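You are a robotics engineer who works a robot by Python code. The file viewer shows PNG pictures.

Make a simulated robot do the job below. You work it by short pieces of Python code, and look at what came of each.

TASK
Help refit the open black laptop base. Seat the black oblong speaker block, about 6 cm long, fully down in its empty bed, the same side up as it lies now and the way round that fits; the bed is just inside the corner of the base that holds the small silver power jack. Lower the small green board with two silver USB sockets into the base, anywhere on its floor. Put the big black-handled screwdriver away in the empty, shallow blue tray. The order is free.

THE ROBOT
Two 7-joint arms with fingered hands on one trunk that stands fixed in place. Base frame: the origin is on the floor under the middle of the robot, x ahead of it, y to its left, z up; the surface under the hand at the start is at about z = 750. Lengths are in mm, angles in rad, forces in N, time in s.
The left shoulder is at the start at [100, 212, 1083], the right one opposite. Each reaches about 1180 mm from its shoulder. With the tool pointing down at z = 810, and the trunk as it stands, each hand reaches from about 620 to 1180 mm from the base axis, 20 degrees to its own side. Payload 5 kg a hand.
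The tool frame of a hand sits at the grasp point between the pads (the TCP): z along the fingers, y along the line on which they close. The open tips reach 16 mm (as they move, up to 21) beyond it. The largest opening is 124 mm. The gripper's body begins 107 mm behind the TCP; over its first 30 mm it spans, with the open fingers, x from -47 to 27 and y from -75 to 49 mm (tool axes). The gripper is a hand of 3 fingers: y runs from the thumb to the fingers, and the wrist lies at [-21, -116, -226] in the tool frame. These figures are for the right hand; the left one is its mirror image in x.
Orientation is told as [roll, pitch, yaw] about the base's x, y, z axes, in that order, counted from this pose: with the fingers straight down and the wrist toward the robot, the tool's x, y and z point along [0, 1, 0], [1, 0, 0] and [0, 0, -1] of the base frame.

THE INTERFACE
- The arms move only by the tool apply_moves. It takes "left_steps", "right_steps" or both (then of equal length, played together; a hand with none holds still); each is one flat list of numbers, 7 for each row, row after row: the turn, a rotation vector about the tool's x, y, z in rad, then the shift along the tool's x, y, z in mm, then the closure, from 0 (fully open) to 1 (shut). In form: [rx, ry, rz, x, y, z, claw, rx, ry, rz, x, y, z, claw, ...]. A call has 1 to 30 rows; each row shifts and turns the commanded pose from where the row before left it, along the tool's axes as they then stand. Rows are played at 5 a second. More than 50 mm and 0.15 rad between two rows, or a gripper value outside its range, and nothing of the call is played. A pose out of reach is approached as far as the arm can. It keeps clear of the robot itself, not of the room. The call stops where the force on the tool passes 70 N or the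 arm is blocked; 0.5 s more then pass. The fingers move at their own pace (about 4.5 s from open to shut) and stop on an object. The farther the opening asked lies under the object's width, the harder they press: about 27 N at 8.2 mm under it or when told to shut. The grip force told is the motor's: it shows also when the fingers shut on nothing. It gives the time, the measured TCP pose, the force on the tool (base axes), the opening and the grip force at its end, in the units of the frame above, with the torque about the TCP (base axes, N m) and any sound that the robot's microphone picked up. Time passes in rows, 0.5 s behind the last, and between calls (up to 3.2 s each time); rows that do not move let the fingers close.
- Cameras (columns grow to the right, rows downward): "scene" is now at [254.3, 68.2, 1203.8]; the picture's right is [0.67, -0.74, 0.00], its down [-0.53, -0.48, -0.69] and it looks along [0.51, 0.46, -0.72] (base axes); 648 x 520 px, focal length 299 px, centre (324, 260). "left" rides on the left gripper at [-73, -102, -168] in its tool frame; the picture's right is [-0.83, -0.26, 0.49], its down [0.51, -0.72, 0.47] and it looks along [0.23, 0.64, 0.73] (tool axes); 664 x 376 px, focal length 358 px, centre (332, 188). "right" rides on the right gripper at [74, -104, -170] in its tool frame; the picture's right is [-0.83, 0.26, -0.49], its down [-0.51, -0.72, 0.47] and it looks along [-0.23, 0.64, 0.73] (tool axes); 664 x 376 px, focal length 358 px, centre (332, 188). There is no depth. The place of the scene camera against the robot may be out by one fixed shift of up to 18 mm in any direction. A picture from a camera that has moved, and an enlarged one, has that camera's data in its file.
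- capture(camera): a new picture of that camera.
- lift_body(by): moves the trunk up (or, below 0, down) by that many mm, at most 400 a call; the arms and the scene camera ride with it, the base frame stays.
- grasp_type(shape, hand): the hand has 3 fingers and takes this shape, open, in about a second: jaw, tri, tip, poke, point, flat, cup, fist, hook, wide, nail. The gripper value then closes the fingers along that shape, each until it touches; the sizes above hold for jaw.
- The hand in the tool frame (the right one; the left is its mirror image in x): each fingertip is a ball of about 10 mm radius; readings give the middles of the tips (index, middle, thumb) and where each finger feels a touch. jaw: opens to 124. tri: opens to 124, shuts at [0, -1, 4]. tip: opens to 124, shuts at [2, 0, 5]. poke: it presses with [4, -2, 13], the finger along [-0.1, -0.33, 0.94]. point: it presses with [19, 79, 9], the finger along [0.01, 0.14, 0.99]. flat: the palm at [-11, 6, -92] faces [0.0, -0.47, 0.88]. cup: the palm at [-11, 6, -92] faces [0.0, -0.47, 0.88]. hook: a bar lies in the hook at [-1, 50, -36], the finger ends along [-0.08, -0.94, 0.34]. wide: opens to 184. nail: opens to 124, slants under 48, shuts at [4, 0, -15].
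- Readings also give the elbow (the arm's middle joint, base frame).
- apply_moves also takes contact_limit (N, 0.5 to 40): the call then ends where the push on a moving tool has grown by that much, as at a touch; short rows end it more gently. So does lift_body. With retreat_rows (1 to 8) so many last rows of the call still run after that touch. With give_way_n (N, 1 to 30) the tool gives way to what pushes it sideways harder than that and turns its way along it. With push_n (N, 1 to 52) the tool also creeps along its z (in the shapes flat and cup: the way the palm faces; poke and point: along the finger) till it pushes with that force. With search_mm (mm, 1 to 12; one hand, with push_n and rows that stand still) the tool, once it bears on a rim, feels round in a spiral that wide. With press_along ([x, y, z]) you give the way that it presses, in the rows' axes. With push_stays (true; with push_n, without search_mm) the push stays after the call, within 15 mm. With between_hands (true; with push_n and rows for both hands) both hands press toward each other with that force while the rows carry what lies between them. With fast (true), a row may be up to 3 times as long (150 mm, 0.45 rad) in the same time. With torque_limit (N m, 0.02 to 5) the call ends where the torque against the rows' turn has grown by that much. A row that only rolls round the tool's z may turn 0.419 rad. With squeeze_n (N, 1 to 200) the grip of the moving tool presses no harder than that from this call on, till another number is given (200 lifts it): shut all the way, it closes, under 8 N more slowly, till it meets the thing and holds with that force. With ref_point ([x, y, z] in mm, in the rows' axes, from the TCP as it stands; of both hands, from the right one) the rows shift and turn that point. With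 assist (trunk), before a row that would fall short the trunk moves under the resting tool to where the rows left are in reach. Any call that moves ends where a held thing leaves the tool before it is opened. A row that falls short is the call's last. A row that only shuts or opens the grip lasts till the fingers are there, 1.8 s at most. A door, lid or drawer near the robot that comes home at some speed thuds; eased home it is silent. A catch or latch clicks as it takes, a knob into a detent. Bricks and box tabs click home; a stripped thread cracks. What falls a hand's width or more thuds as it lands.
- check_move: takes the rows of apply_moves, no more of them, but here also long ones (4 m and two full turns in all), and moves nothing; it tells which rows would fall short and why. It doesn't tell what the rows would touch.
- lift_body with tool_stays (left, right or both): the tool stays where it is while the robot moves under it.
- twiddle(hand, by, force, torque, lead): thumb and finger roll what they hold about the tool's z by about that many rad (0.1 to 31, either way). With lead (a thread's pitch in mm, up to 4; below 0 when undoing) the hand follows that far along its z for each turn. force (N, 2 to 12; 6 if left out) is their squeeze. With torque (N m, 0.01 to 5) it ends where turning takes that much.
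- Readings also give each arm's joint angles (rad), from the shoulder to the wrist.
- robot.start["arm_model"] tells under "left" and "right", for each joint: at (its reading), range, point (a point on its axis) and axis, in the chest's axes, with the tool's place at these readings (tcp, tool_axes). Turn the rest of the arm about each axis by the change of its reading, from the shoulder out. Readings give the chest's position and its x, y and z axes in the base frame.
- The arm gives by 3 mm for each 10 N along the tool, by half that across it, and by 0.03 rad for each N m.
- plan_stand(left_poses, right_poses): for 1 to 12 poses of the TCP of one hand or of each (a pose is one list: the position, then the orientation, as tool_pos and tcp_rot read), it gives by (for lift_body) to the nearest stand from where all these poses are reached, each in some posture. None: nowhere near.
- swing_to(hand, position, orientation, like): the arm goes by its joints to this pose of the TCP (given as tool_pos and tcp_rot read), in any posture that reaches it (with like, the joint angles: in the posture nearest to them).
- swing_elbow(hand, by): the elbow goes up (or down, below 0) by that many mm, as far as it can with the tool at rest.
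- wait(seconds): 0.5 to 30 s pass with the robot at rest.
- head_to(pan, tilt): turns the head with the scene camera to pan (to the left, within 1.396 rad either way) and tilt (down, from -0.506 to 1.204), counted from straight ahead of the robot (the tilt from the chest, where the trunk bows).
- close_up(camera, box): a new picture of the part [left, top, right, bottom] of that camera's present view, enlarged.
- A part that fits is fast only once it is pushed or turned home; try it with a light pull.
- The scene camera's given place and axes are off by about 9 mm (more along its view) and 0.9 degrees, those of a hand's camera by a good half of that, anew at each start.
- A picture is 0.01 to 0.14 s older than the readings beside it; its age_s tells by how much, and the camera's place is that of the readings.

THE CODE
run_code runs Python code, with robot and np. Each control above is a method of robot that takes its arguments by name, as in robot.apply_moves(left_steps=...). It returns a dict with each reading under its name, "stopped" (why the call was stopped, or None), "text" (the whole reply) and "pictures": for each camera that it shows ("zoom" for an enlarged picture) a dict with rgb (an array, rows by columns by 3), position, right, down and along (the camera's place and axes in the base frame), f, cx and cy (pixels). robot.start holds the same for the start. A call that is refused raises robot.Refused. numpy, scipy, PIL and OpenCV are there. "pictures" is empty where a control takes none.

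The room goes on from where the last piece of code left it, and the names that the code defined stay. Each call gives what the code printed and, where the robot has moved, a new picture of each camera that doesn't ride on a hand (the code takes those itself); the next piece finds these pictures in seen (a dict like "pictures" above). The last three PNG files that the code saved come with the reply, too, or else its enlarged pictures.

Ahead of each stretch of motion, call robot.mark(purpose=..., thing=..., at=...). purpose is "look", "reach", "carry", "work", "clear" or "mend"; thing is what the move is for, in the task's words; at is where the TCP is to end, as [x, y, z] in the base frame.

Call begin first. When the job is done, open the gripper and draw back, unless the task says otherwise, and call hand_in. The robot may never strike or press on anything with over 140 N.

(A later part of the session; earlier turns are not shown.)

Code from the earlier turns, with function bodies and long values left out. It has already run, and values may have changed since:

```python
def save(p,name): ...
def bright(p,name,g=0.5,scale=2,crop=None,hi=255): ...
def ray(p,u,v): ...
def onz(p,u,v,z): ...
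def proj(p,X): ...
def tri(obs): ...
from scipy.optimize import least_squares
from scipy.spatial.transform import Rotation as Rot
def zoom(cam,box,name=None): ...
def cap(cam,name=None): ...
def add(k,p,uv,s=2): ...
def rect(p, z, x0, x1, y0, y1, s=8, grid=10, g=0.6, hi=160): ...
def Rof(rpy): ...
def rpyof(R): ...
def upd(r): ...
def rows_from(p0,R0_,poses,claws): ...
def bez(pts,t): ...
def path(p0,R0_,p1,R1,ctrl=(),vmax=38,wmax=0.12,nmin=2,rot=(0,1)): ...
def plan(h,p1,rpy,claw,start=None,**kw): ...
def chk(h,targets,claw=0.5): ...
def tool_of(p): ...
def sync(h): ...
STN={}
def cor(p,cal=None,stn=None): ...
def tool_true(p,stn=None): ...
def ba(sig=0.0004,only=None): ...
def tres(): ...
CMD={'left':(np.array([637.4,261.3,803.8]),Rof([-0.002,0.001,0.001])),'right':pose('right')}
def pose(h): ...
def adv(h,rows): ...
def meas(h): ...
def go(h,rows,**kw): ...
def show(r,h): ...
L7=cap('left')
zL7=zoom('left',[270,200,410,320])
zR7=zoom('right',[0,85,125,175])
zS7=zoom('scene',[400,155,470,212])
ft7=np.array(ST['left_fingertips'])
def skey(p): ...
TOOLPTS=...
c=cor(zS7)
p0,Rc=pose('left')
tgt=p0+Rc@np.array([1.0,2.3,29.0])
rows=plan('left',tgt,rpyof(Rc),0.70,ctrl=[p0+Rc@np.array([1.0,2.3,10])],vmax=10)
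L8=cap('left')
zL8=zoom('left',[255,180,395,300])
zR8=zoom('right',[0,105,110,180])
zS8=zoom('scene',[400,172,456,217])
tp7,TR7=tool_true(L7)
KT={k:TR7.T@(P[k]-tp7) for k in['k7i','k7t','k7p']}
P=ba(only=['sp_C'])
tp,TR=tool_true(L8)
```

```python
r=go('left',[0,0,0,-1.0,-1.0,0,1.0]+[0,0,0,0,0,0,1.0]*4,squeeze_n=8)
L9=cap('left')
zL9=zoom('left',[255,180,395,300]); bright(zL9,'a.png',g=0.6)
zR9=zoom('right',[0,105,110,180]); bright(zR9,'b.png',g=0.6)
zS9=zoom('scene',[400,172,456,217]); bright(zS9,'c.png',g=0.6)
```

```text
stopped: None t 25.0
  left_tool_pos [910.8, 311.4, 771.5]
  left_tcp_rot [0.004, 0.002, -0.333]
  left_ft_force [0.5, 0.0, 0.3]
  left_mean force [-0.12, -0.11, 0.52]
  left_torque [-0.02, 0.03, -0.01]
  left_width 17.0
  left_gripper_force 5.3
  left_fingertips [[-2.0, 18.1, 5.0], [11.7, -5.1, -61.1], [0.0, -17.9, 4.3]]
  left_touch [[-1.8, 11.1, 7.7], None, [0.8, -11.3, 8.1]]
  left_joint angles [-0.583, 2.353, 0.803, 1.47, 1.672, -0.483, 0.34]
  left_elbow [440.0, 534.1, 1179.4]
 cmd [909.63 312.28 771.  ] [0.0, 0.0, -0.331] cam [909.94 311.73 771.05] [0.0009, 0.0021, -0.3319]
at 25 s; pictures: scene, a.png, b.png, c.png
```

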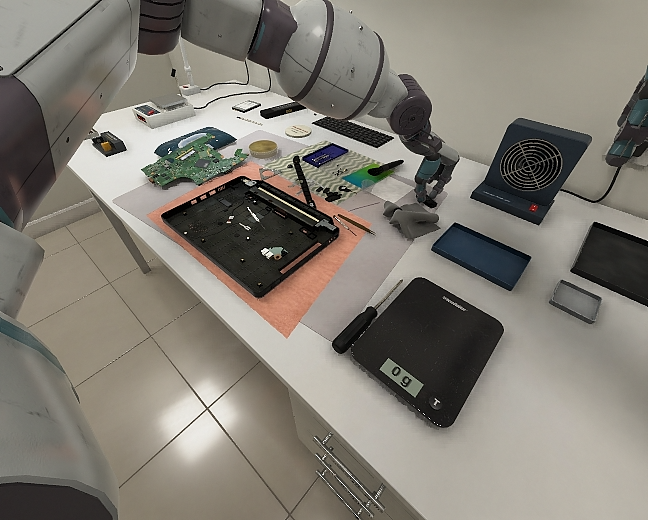

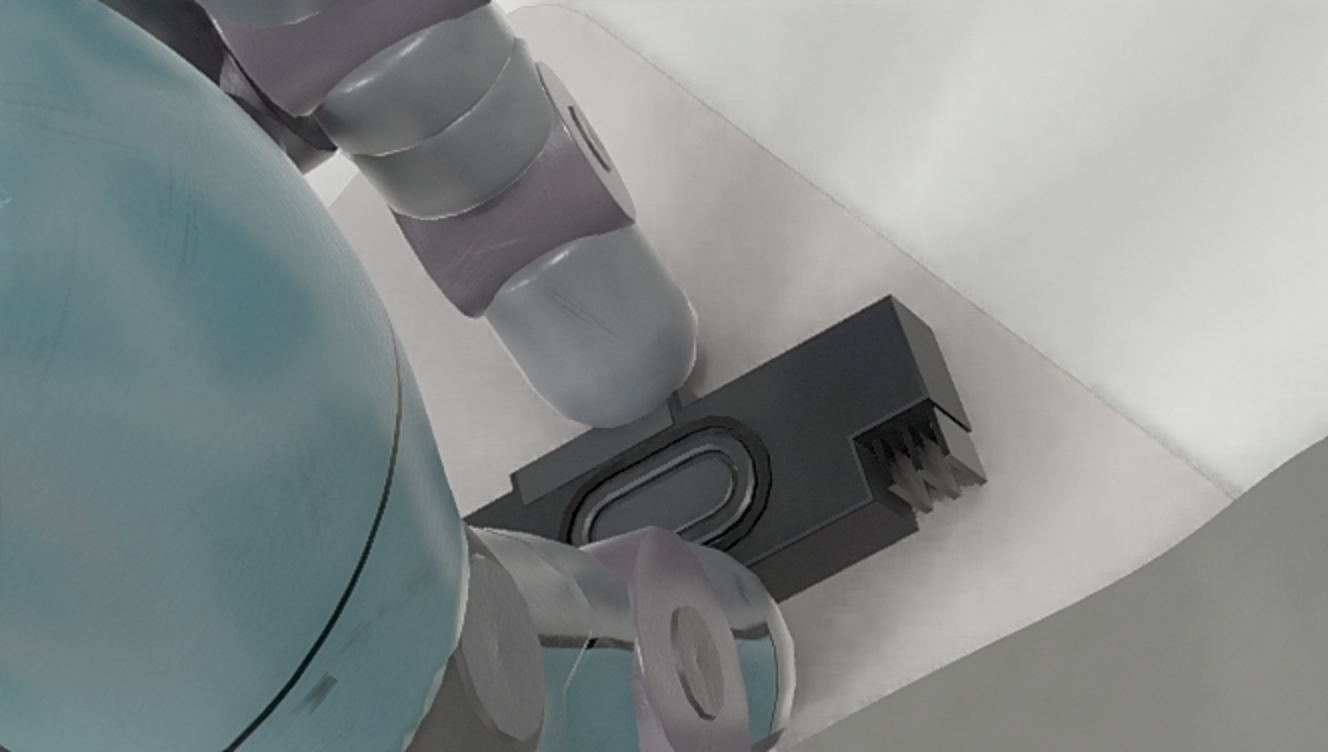

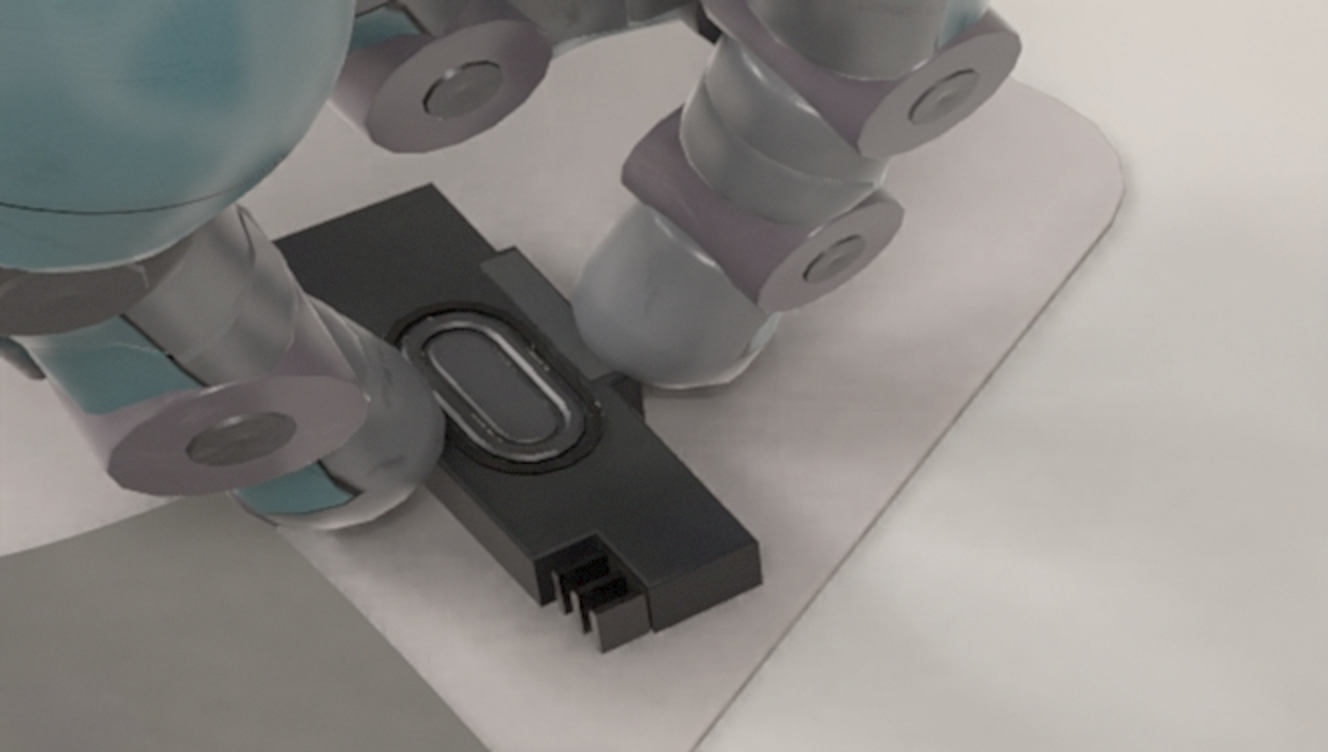

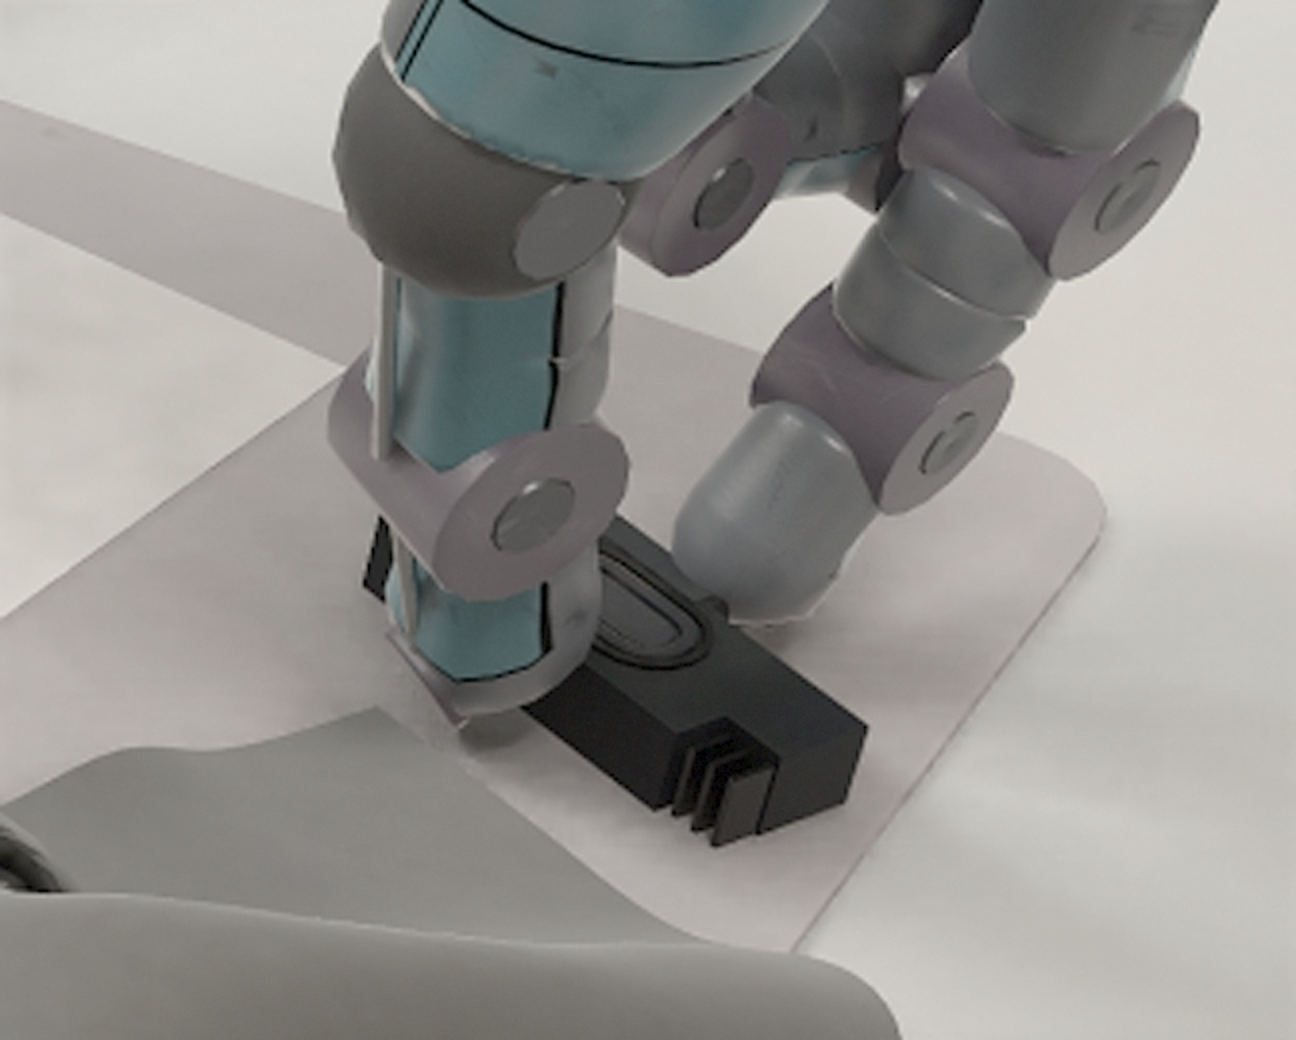

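```python
robot.mark(purpose='carry',thing='black oblong speaker block',at=[612,699,783])
r=go('left',[0,0,0,0,0,-3,1.0]+[0,0,0,0,0,-8,1.0]*4)
L10=cap('left')
zL10=zoom('left',[255,180,395,300]); bright(zL10,'a.png',g=0.6)
zR10=zoom('right',[0,95,110,170]); bright(zR10,'b.png',g=0.6)
zS10=zoom('scene',[404,160,460,205]); bright(zS10,'c.png',g=0.6)
```

```text
stopped: stopped in row 4 (left hand): the held thing left the tool; the commanded pose is now the measured one t 26.0
  left_tool_pos [909.8, 311.6, 794.4]
  left_tcp_rot [0.003, 0.002, -0.331]
  left_ft_force [-0.4, -0.7, -0.8]
  left_torque [0.01, -0.01, 0.01]
  left_width 8.5
  left_gripper_force 0.1
  left_fingertips [[-3.1, 14.9, 4.8], [13.3, -5.2, -58.6], [1.0, -14.0, 3.9]]
  left_joint angles [-0.553, 2.344, 0.813, 1.48, 1.691, -0.515, 0.326]
  left_elbow [436.1, 533.7, 1191.4]
  stopped in row 4 (left hand) the held thing left the tool; the commanded pose is now the measured one
 cmd [909.63 312.28 806.  ] [0.0, 0.0, -0.331] cam [909.54 311.11 795.24] [0.001, 0.0013, -0.331]
at 26 s; pictures: scene, a.png, b.png, c.png
```

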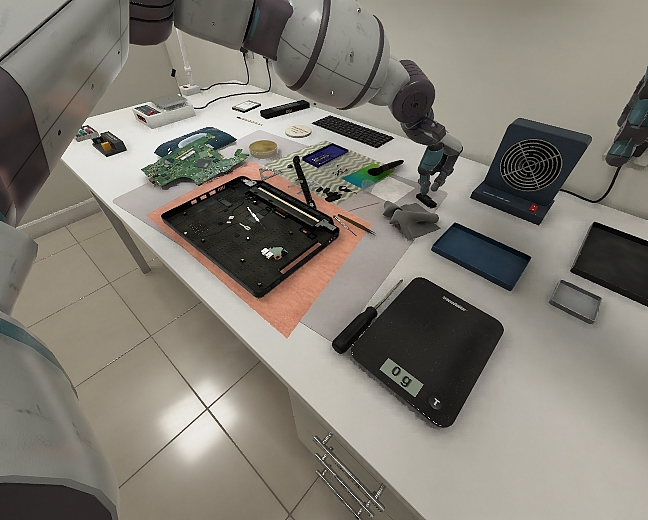

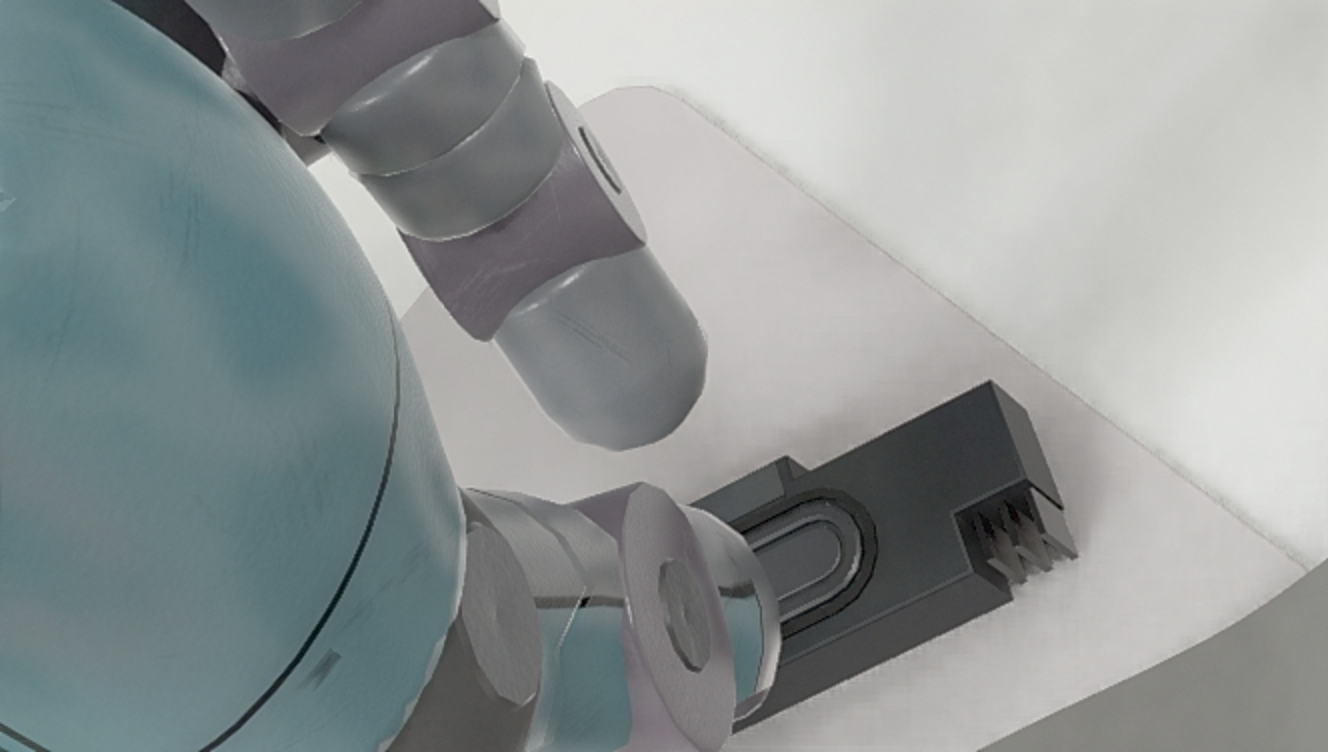

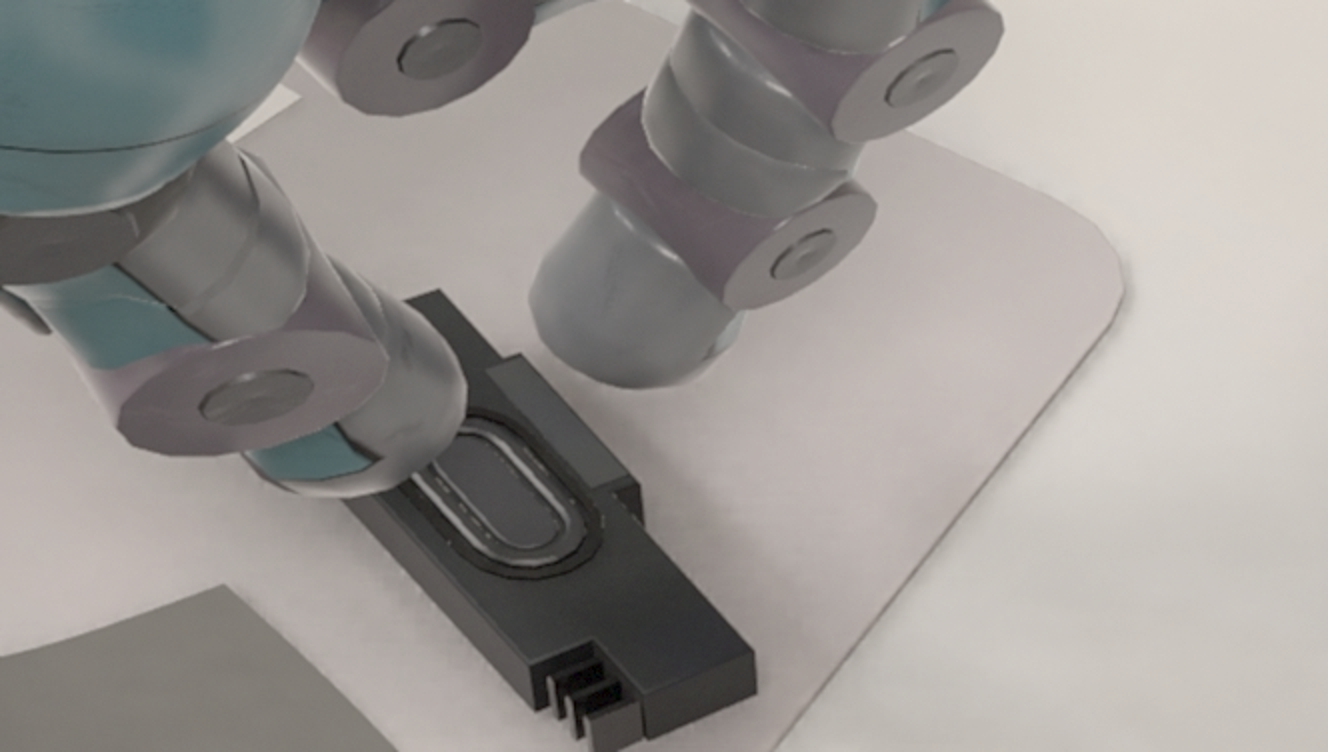

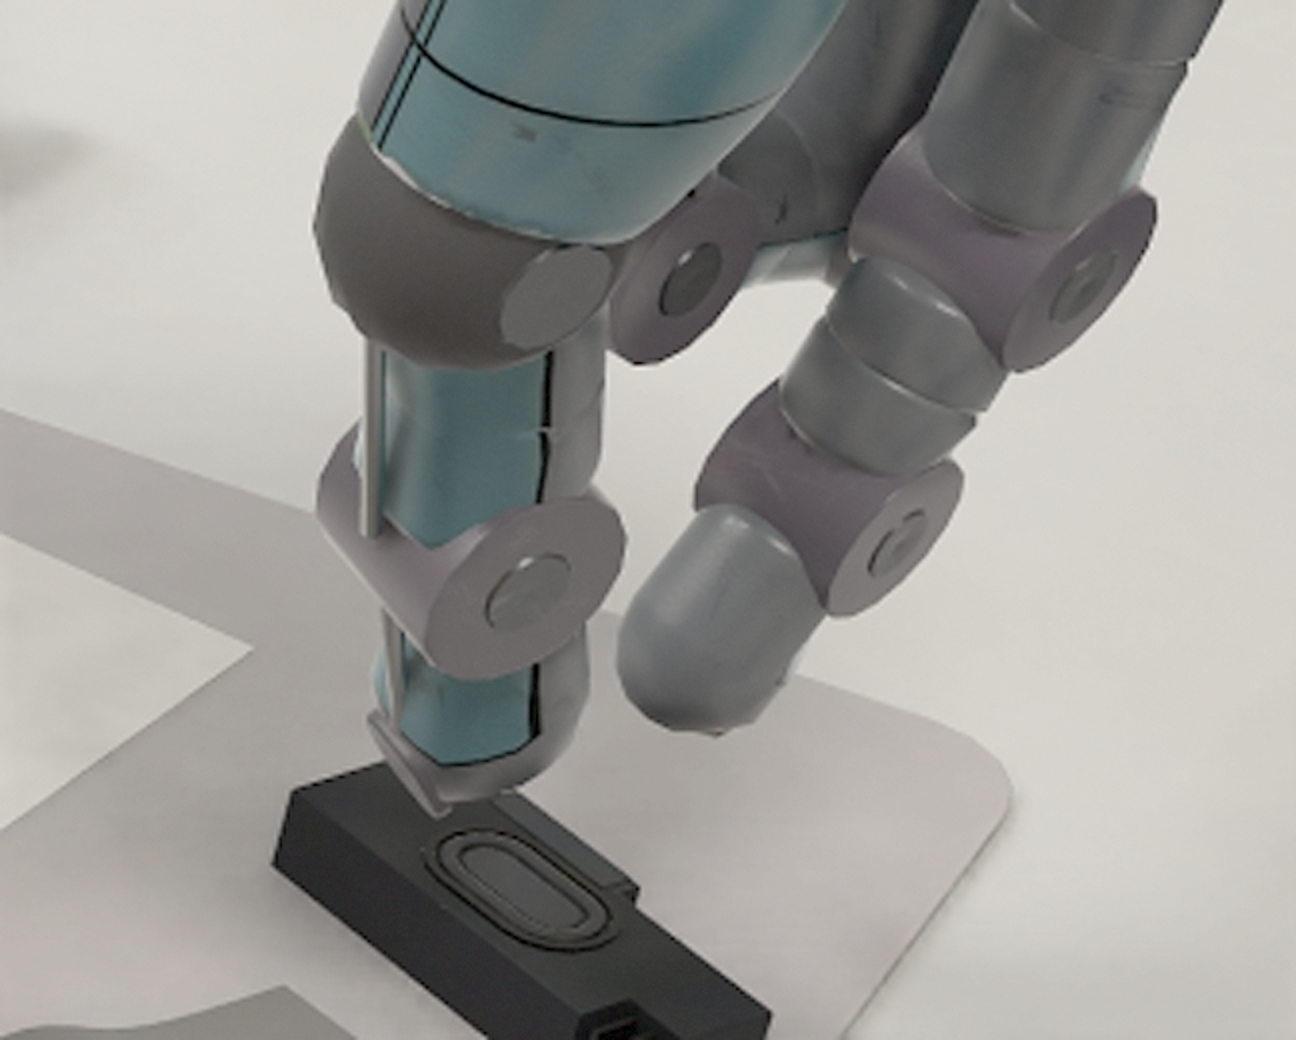

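```python
e1=P['sp_F']-P['sp_A']+P['sp_C']-P['sp_B'];e1[2]=0;e1/=np.linalg.norm(e1);e2=np.array([-e1[1],e1[0],0])
RS0=np.array([e2,-e1,[0,0,1]]).T   # speaker axes: x to bump, y to plain end, z up
zb=(P['sp_Ab'][2]+P['sp_Fb'][2])/2
O0=P['sp_A']+28.3*e1+11.25*e2;O0[2]=zb
MOD={k:RS0.T@(P['sp_'+k]-O0) for k in ['A','B','C','D','E','F','Ab','Fb','b1','b2']}
for k in MOD: MOD[k][2]=0 if k in('Ab','Fb') else 10.0
for k in 'BCD': MOD[k+'b']=MOD[k]*[1,1,0]
print(O0,MOD)
def fitspk(views,O,Rs,flat=False):
    def res(x):
        R=Rot.from_rotvec(x[3:]).as_matrix()@Rs;r=[]
        for c,d in views:
            for k,uv in d.items():
                X=O+x[:3]+R@MOD[k];r+=list((proj(c,X)-np.array(uv)/2)/c['f']/0.0004)
        if flat: r+=[x[3]/0.001,x[4]/0.001]
        return np.array(r)
    s=least_squares(res,np.zeros(6),x_scale=[1,1,1,.02,.02,.02]);R=Rot.from_rotvec(s.x[3:]).as_matrix()@Rs
    sd=np.sqrt(np.diag(np.linalg.inv(s.jac.T@s.jac)))
    print('spk',O+s.x[:3],np.degrees(Rot.from_matrix(R).as_euler('xyz')),'rms',np.sqrt(np.mean(s.fun**2)).round(2),'sd',sd[:3],np.degrees(sd[3:]))
    return O+s.x[:3],R
v1=(cor(zL10),{'C':(991,379),'D':(1027,476),'E':(953,513),'F':(973,571),'Fb':(1013,599),'b2':(787,456)})
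v2=(cor(zR10),{'B':(440,289),'C':(754,650),'F':(529,664),'b1':(521,353),'b2':(640,483),'E':(594,639),'D':(643,694)})
v3=(cor(zS10),{'A':(293,791),'Ab':(271,864),'C':(772,1013)})
O1,R1=fitspk([v2,v3],O0,RS0,True)
O1b,R1b=fitspk([v1],O0,RS0,True)
print(tool_of(L10)[0],CMD['left'][0])
```

```text
[907.88 309.47 753.06] {'A': array([-11.25,  28.3 ,  10.  ]), 'B': array([ 9.09, 28.56, 10.  ]), 'C': array([  8.44, -28.63,  10.  ]), 'D': array([ -3.75, -28.47,  10.  ]), 'E': array([ -3.8 , -19.87,  10.  ]), 'F': array([-10.6 , -19.84,  10.  ]), 'Ab': array([-11.33,  28.5 ,   0.  ]), 'Fb': array([-10.78, -20.05,   0.  ]), 'b1': array([11.11, 17.33, 10.  ]), 'b2': array([11.31, -3.69, 10.  ]), 'Bb': array([ 9.09, 28.56,  0.  ]), 'Cb': array([  8.44, -28.63,   0.  ]), 'Db': array([ -3.75, -28.47,   0.  ])}
spk [908.13 309.15 752.94] [ -0.01   0.   -21.71] rms 0.23 sd [0.17 0.14 0.29] [0.06 0.06 0.13]
spk [908.12 308.74 753.78] [  0.     0.01 -21.41] rms 0.87 sd [0.42 0.08 0.73] [0.06 0.06 0.2 ]
[909.54 311.11 795.24] [909.67 311.36 794.82]
at 26 s; pictures: none, as the robot has not moved
```

```python
robot.mark(purpose='mend',thing='black oblong speaker block',at=[909,311,768])
p0,Rc=pose('left');Rg=Rof([0,0,-0.377])
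zs=[794,792,789,785,780.5,776,772.5,771]
ps=[(np.array([np.interp(i,[-1,4],[p0[0],908.8]),311.3,z]),Rof([0,0,np.interp(i,[-1,4],[-0.331,-0.377])])) for i,z in enumerate(zs)]
r=go('left',rows_from(p0,Rc,ps,[0.76]*len(ps)))
r=go('left',[0,0,0,0,0,0.8,0.76]*7,contact_limit=2)
L11=cap('left')
zL11=zoom('left',[255,180,395,300]); bright(zL11,'a.png',g=0.6)
zR11=zoom('right',[0,105,110,180]); bright(zR11,'b.png',g=0.6)
zS11=zoom('scene',[400,172,456,217]); bright(zS11,'c.png',g=0.6)
```

```text
stopped: None t 28.1
  left_tool_pos [909.8, 311.6, 770.9]
  left_tcp_rot [0.005, 0.005, -0.372]
  left_ft_force [0.6, 0.1, 0.5]
  left_torque [-0.03, 0.0, -0.01]
  left_width 27.7
  left_gripper_force 0.1
  left_fingertips [[-1.4, 24.0, 5.6], [12.9, -3.8, -55.3], [-0.5, -26.3, 3.9]]
  left_joint angles [-0.599, 2.342, 0.829, 1.463, 1.717, -0.49, 0.25]
  left_elbow [440.8, 535.4, 1177.4]
 cmd [908.8 311.3 771. ] [0.0, 0.0, -0.377] cam [909.44 311.95 770.83] [0.0019, 0.004, -0.3719]
stopped: stopped in row 4 (left hand): the force on the tool changed by as much as was asked; the commanded pose now lies on the row's line, as far along as the tool got t 29.4
  left_tool_pos [909.1, 312.3, 769.0]
  left_tcp_rot [0.005, 0.005, -0.372]
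  left_ft_force [-0.8, -0.2, 0.6]
  left_torque [-0.04, 0.03, 0.02]
  left_width 27.8
  left_gripper_force 0.0
  left_fingertips [[-1.4, 24.0, 5.6], [12.9, -3.8, -55.3], [-0.5, -26.3, 3.9]]
  left_joint angles [-0.6, 2.342, 0.827, 1.461, 1.716, -0.487, 0.25]
  left_elbow [441.1, 537.3, 1175.0]
  stopped in row 4 (left hand) the force on the tool changed by as much as was asked; the commanded pose now lies on the row's line, as far along as the tool got
 cmd [908.8 311.3 765.4] [0.0, 0.0, -0.377] cam [909.33 312.13 769.35] [0.0023, 0.006, -0.3712]
at 29 s; pictures: scene, a.png, b.png, c.png
```

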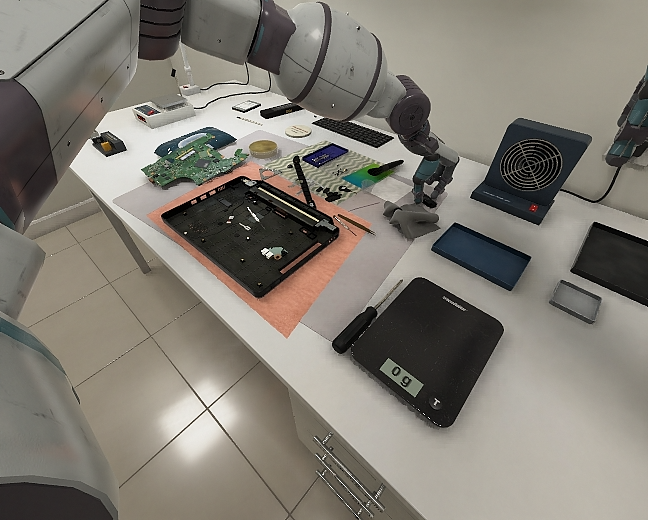

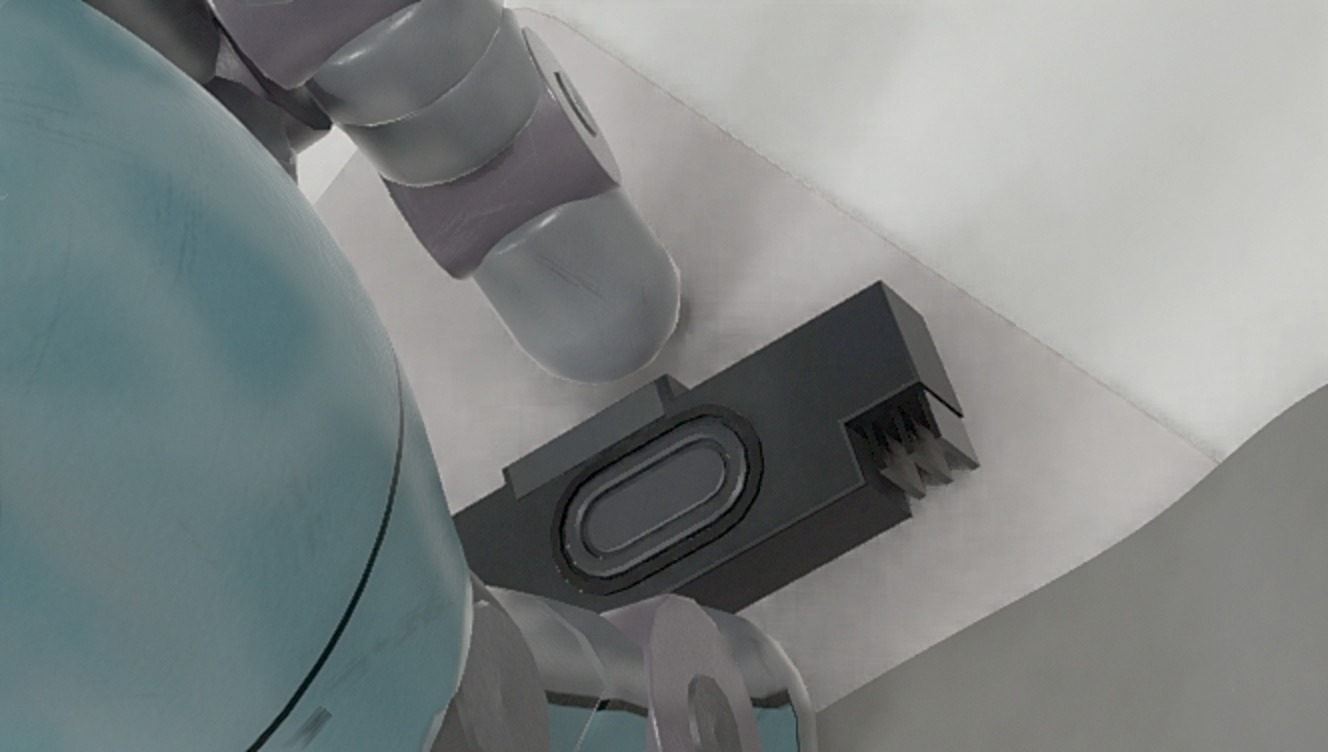

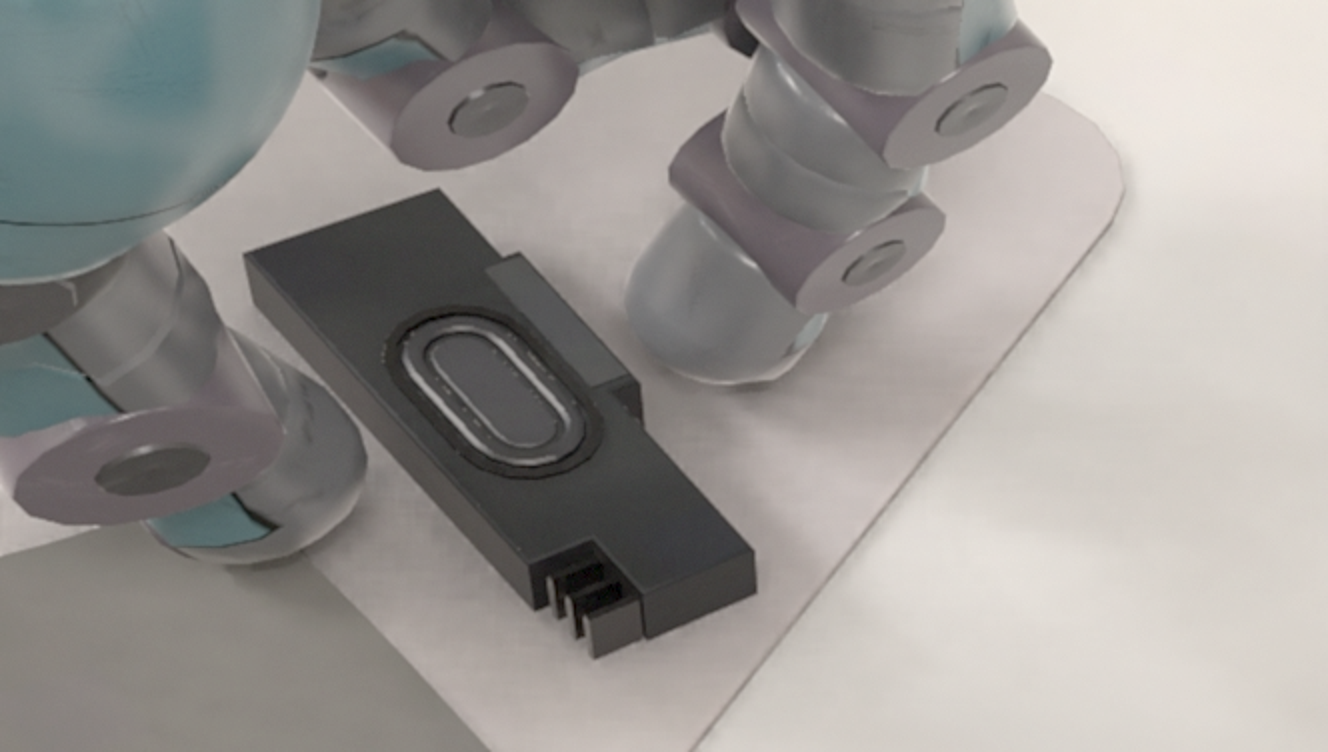

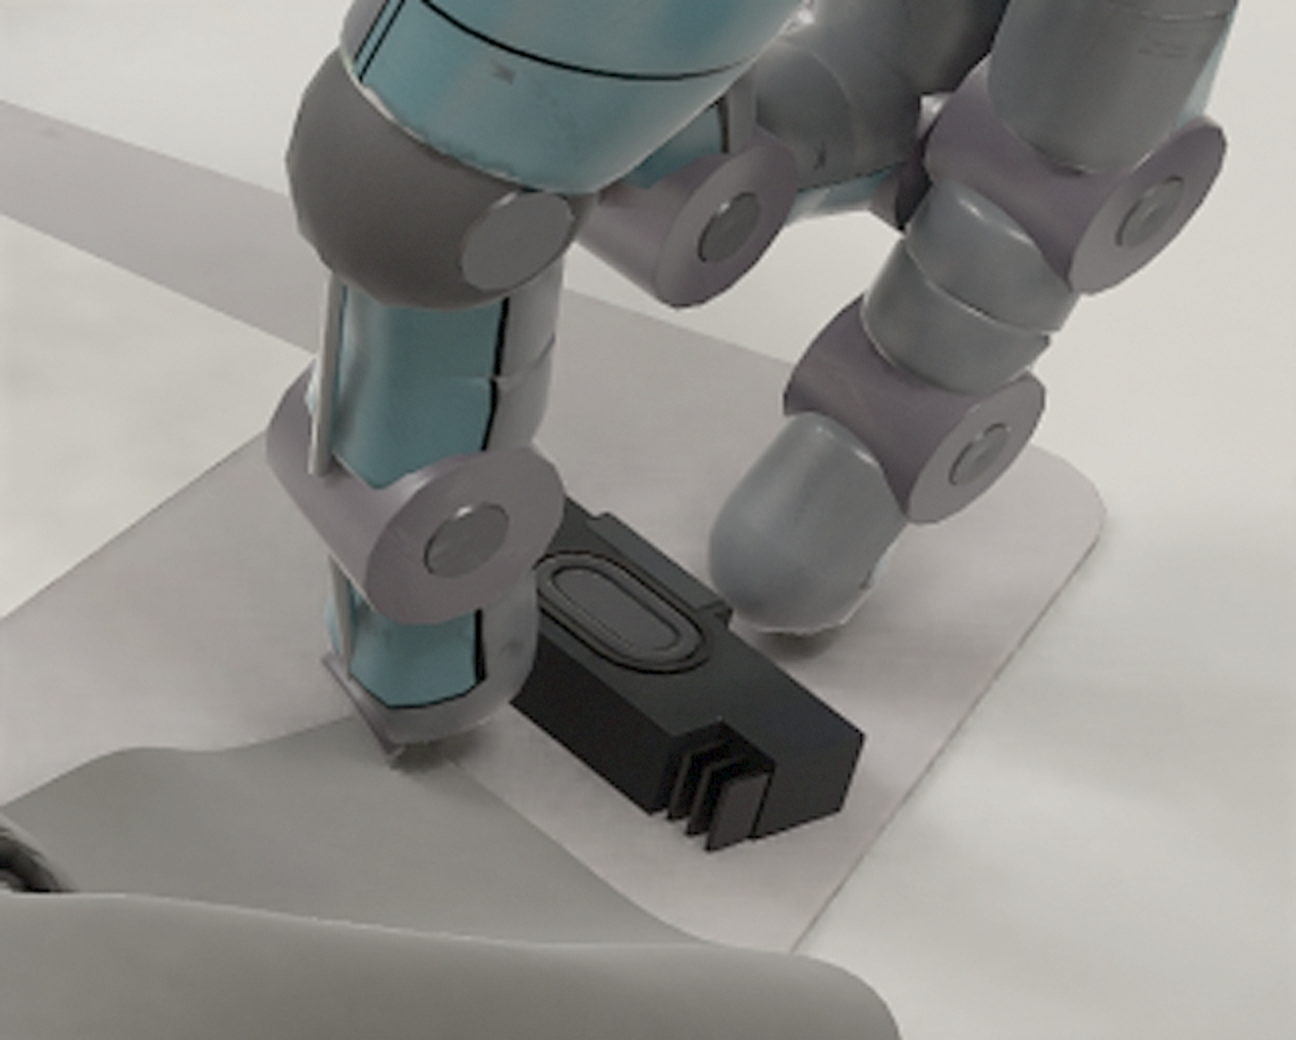

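```python
r=go('left',[0,0,0,0,0,0.7,0.76]*2+[0,0,0,0,0,0,0.76]*2+[0,0,0,0,0,0,1.0]*3,push_n=3.5,squeeze_n=5)
L12=cap('left')
zL12=zoom('left',[255,180,395,300]); bright(zL12,'a.png',g=0.6)
zR12=zoom('right',[0,105,110,180]); bright(zR12,'b.png',g=0.6)
zS12=zoom('scene',[400,172,456,217]); bright(zS12,'c.png',g=0.6)
```

```text
stopped: None t 32.1
  left_tool_pos [909.4, 311.2, 768.2]
  left_tcp_rot [0.005, 0.003, -0.372]
  left_ft_force [0.4, -1.4, 4.1]
  left_mean force [1.06, -0.37, 3.97]
  left_torque [-0.02, 0.0, 0.01]
  left_width 14.6
  left_gripper_force 5.1
  left_fingertips [[-2.2, 19.4, 6.5], [11.1, -5.2, -66.6], [0.9, -19.1, 4.4]]
  left_touch [[-1.5, 13.0, 7.3], None, [0.0, -11.0, 7.2]]
  left_joint angles [-0.602, 2.344, 0.829, 1.459, 1.717, -0.487, 0.25]
  left_elbow [439.6, 536.2, 1178.0]
 cmd [909.21 312.21 767.78] [0.0, 0.0, -0.377] cam [910.09 311.98 769.74] [0.002, 0.003, -0.3713]
at 32 s; pictures: scene, a.png, b.png, c.png
```

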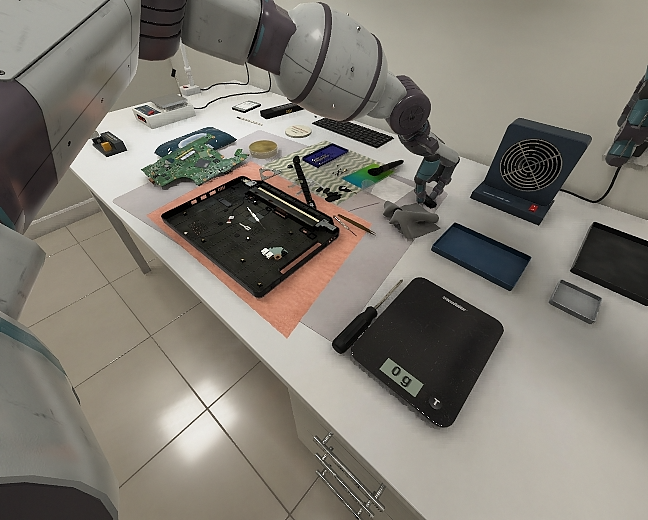

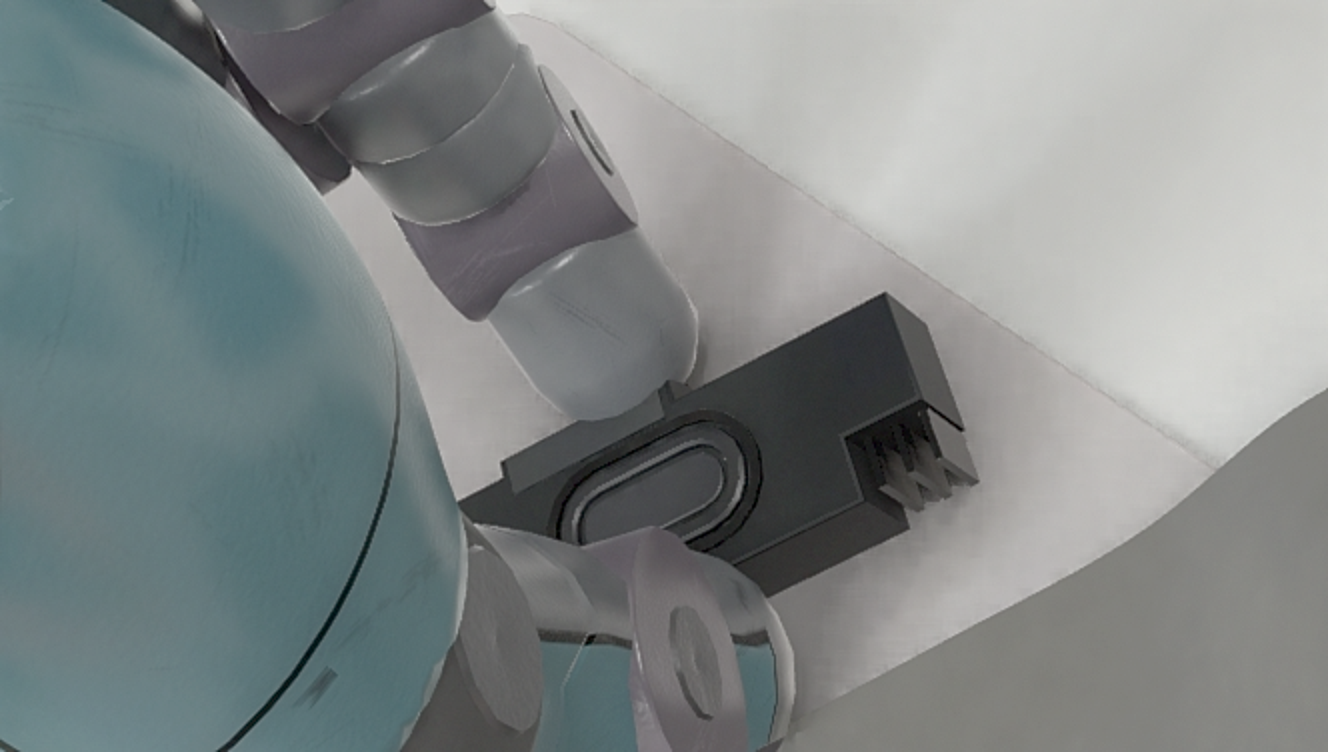

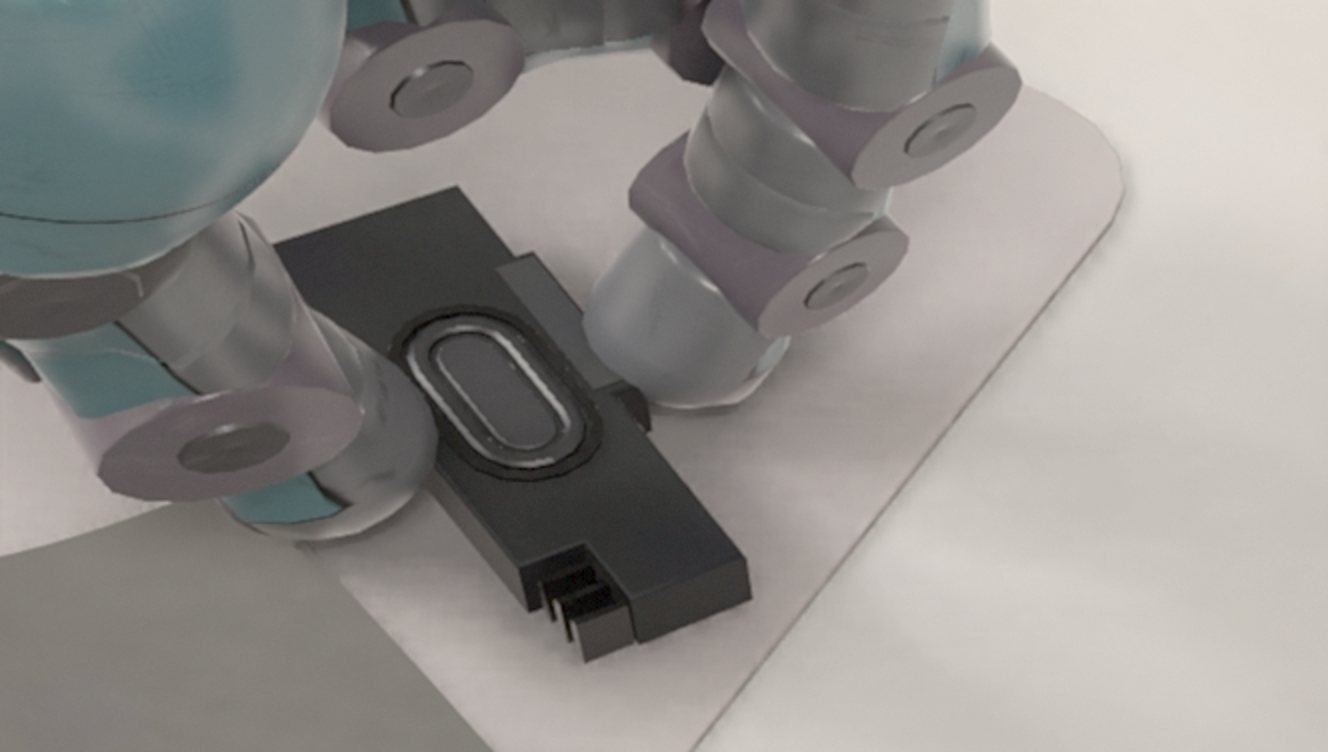

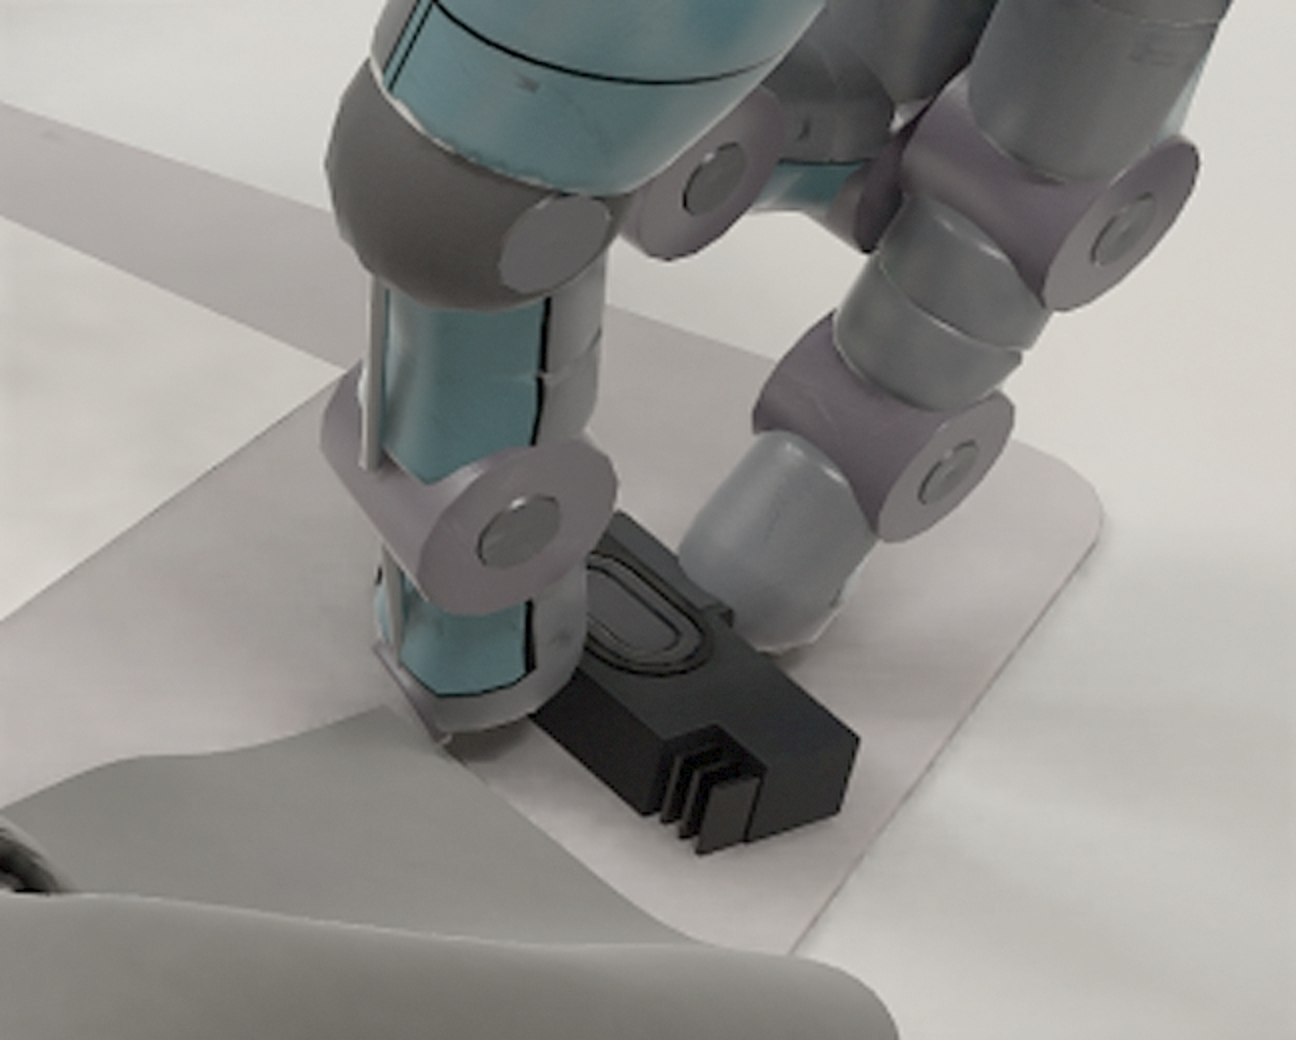

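```python
robot.mark(purpose='carry',thing='black oblong speaker block',at=[612,699,783])
r=go('left',[0,0,0,0,0,-3,1.0]+[0,0,0,0,0,-6,1.0]*2)
L13=cap('left')
zL13=zoom('left',[255,180,395,300]); bright(zL13,'a.png',g=0.6)
zR13=zoom('right',[0,105,110,180]); bright(zR13,'b.png',g=0.6)
zS13=zoom('scene',[400,167,456,212]); bright(zS13,'c.png',g=0.6)
```

```text
stopped: None t 33.1
  left_tool_pos [909.6, 311.6, 781.6]
  left_tcp_rot [0.005, 0.005, -0.372]
  left_ft_force [0.3, -0.4, -0.4]
  left_torque [0.01, -0.03, 0.0]
  left_width 14.6
  left_gripper_force 5.1
  left_fingertips [[-2.3, 17.6, 4.9], [12.8, -4.0, -69.4], [0.9, -19.1, 4.4]]
  left_touch [[-2.0, 11.0, 6.3], None, [-0.6, -12.6, 8.3]]
  left_joint angles [-0.583, 2.339, 0.833, 1.466, 1.726, -0.508, 0.243]
  left_elbow [435.3, 538.7, 1182.9]
 cmd [909.75 311.59 783.97] [0.0, 0.0, -0.377] cam [908.48 310.91 782.4 ] [0.0049, 0.0045, -0.373]
at 33 s; pictures: scene, a.png, b.png, c.png
```

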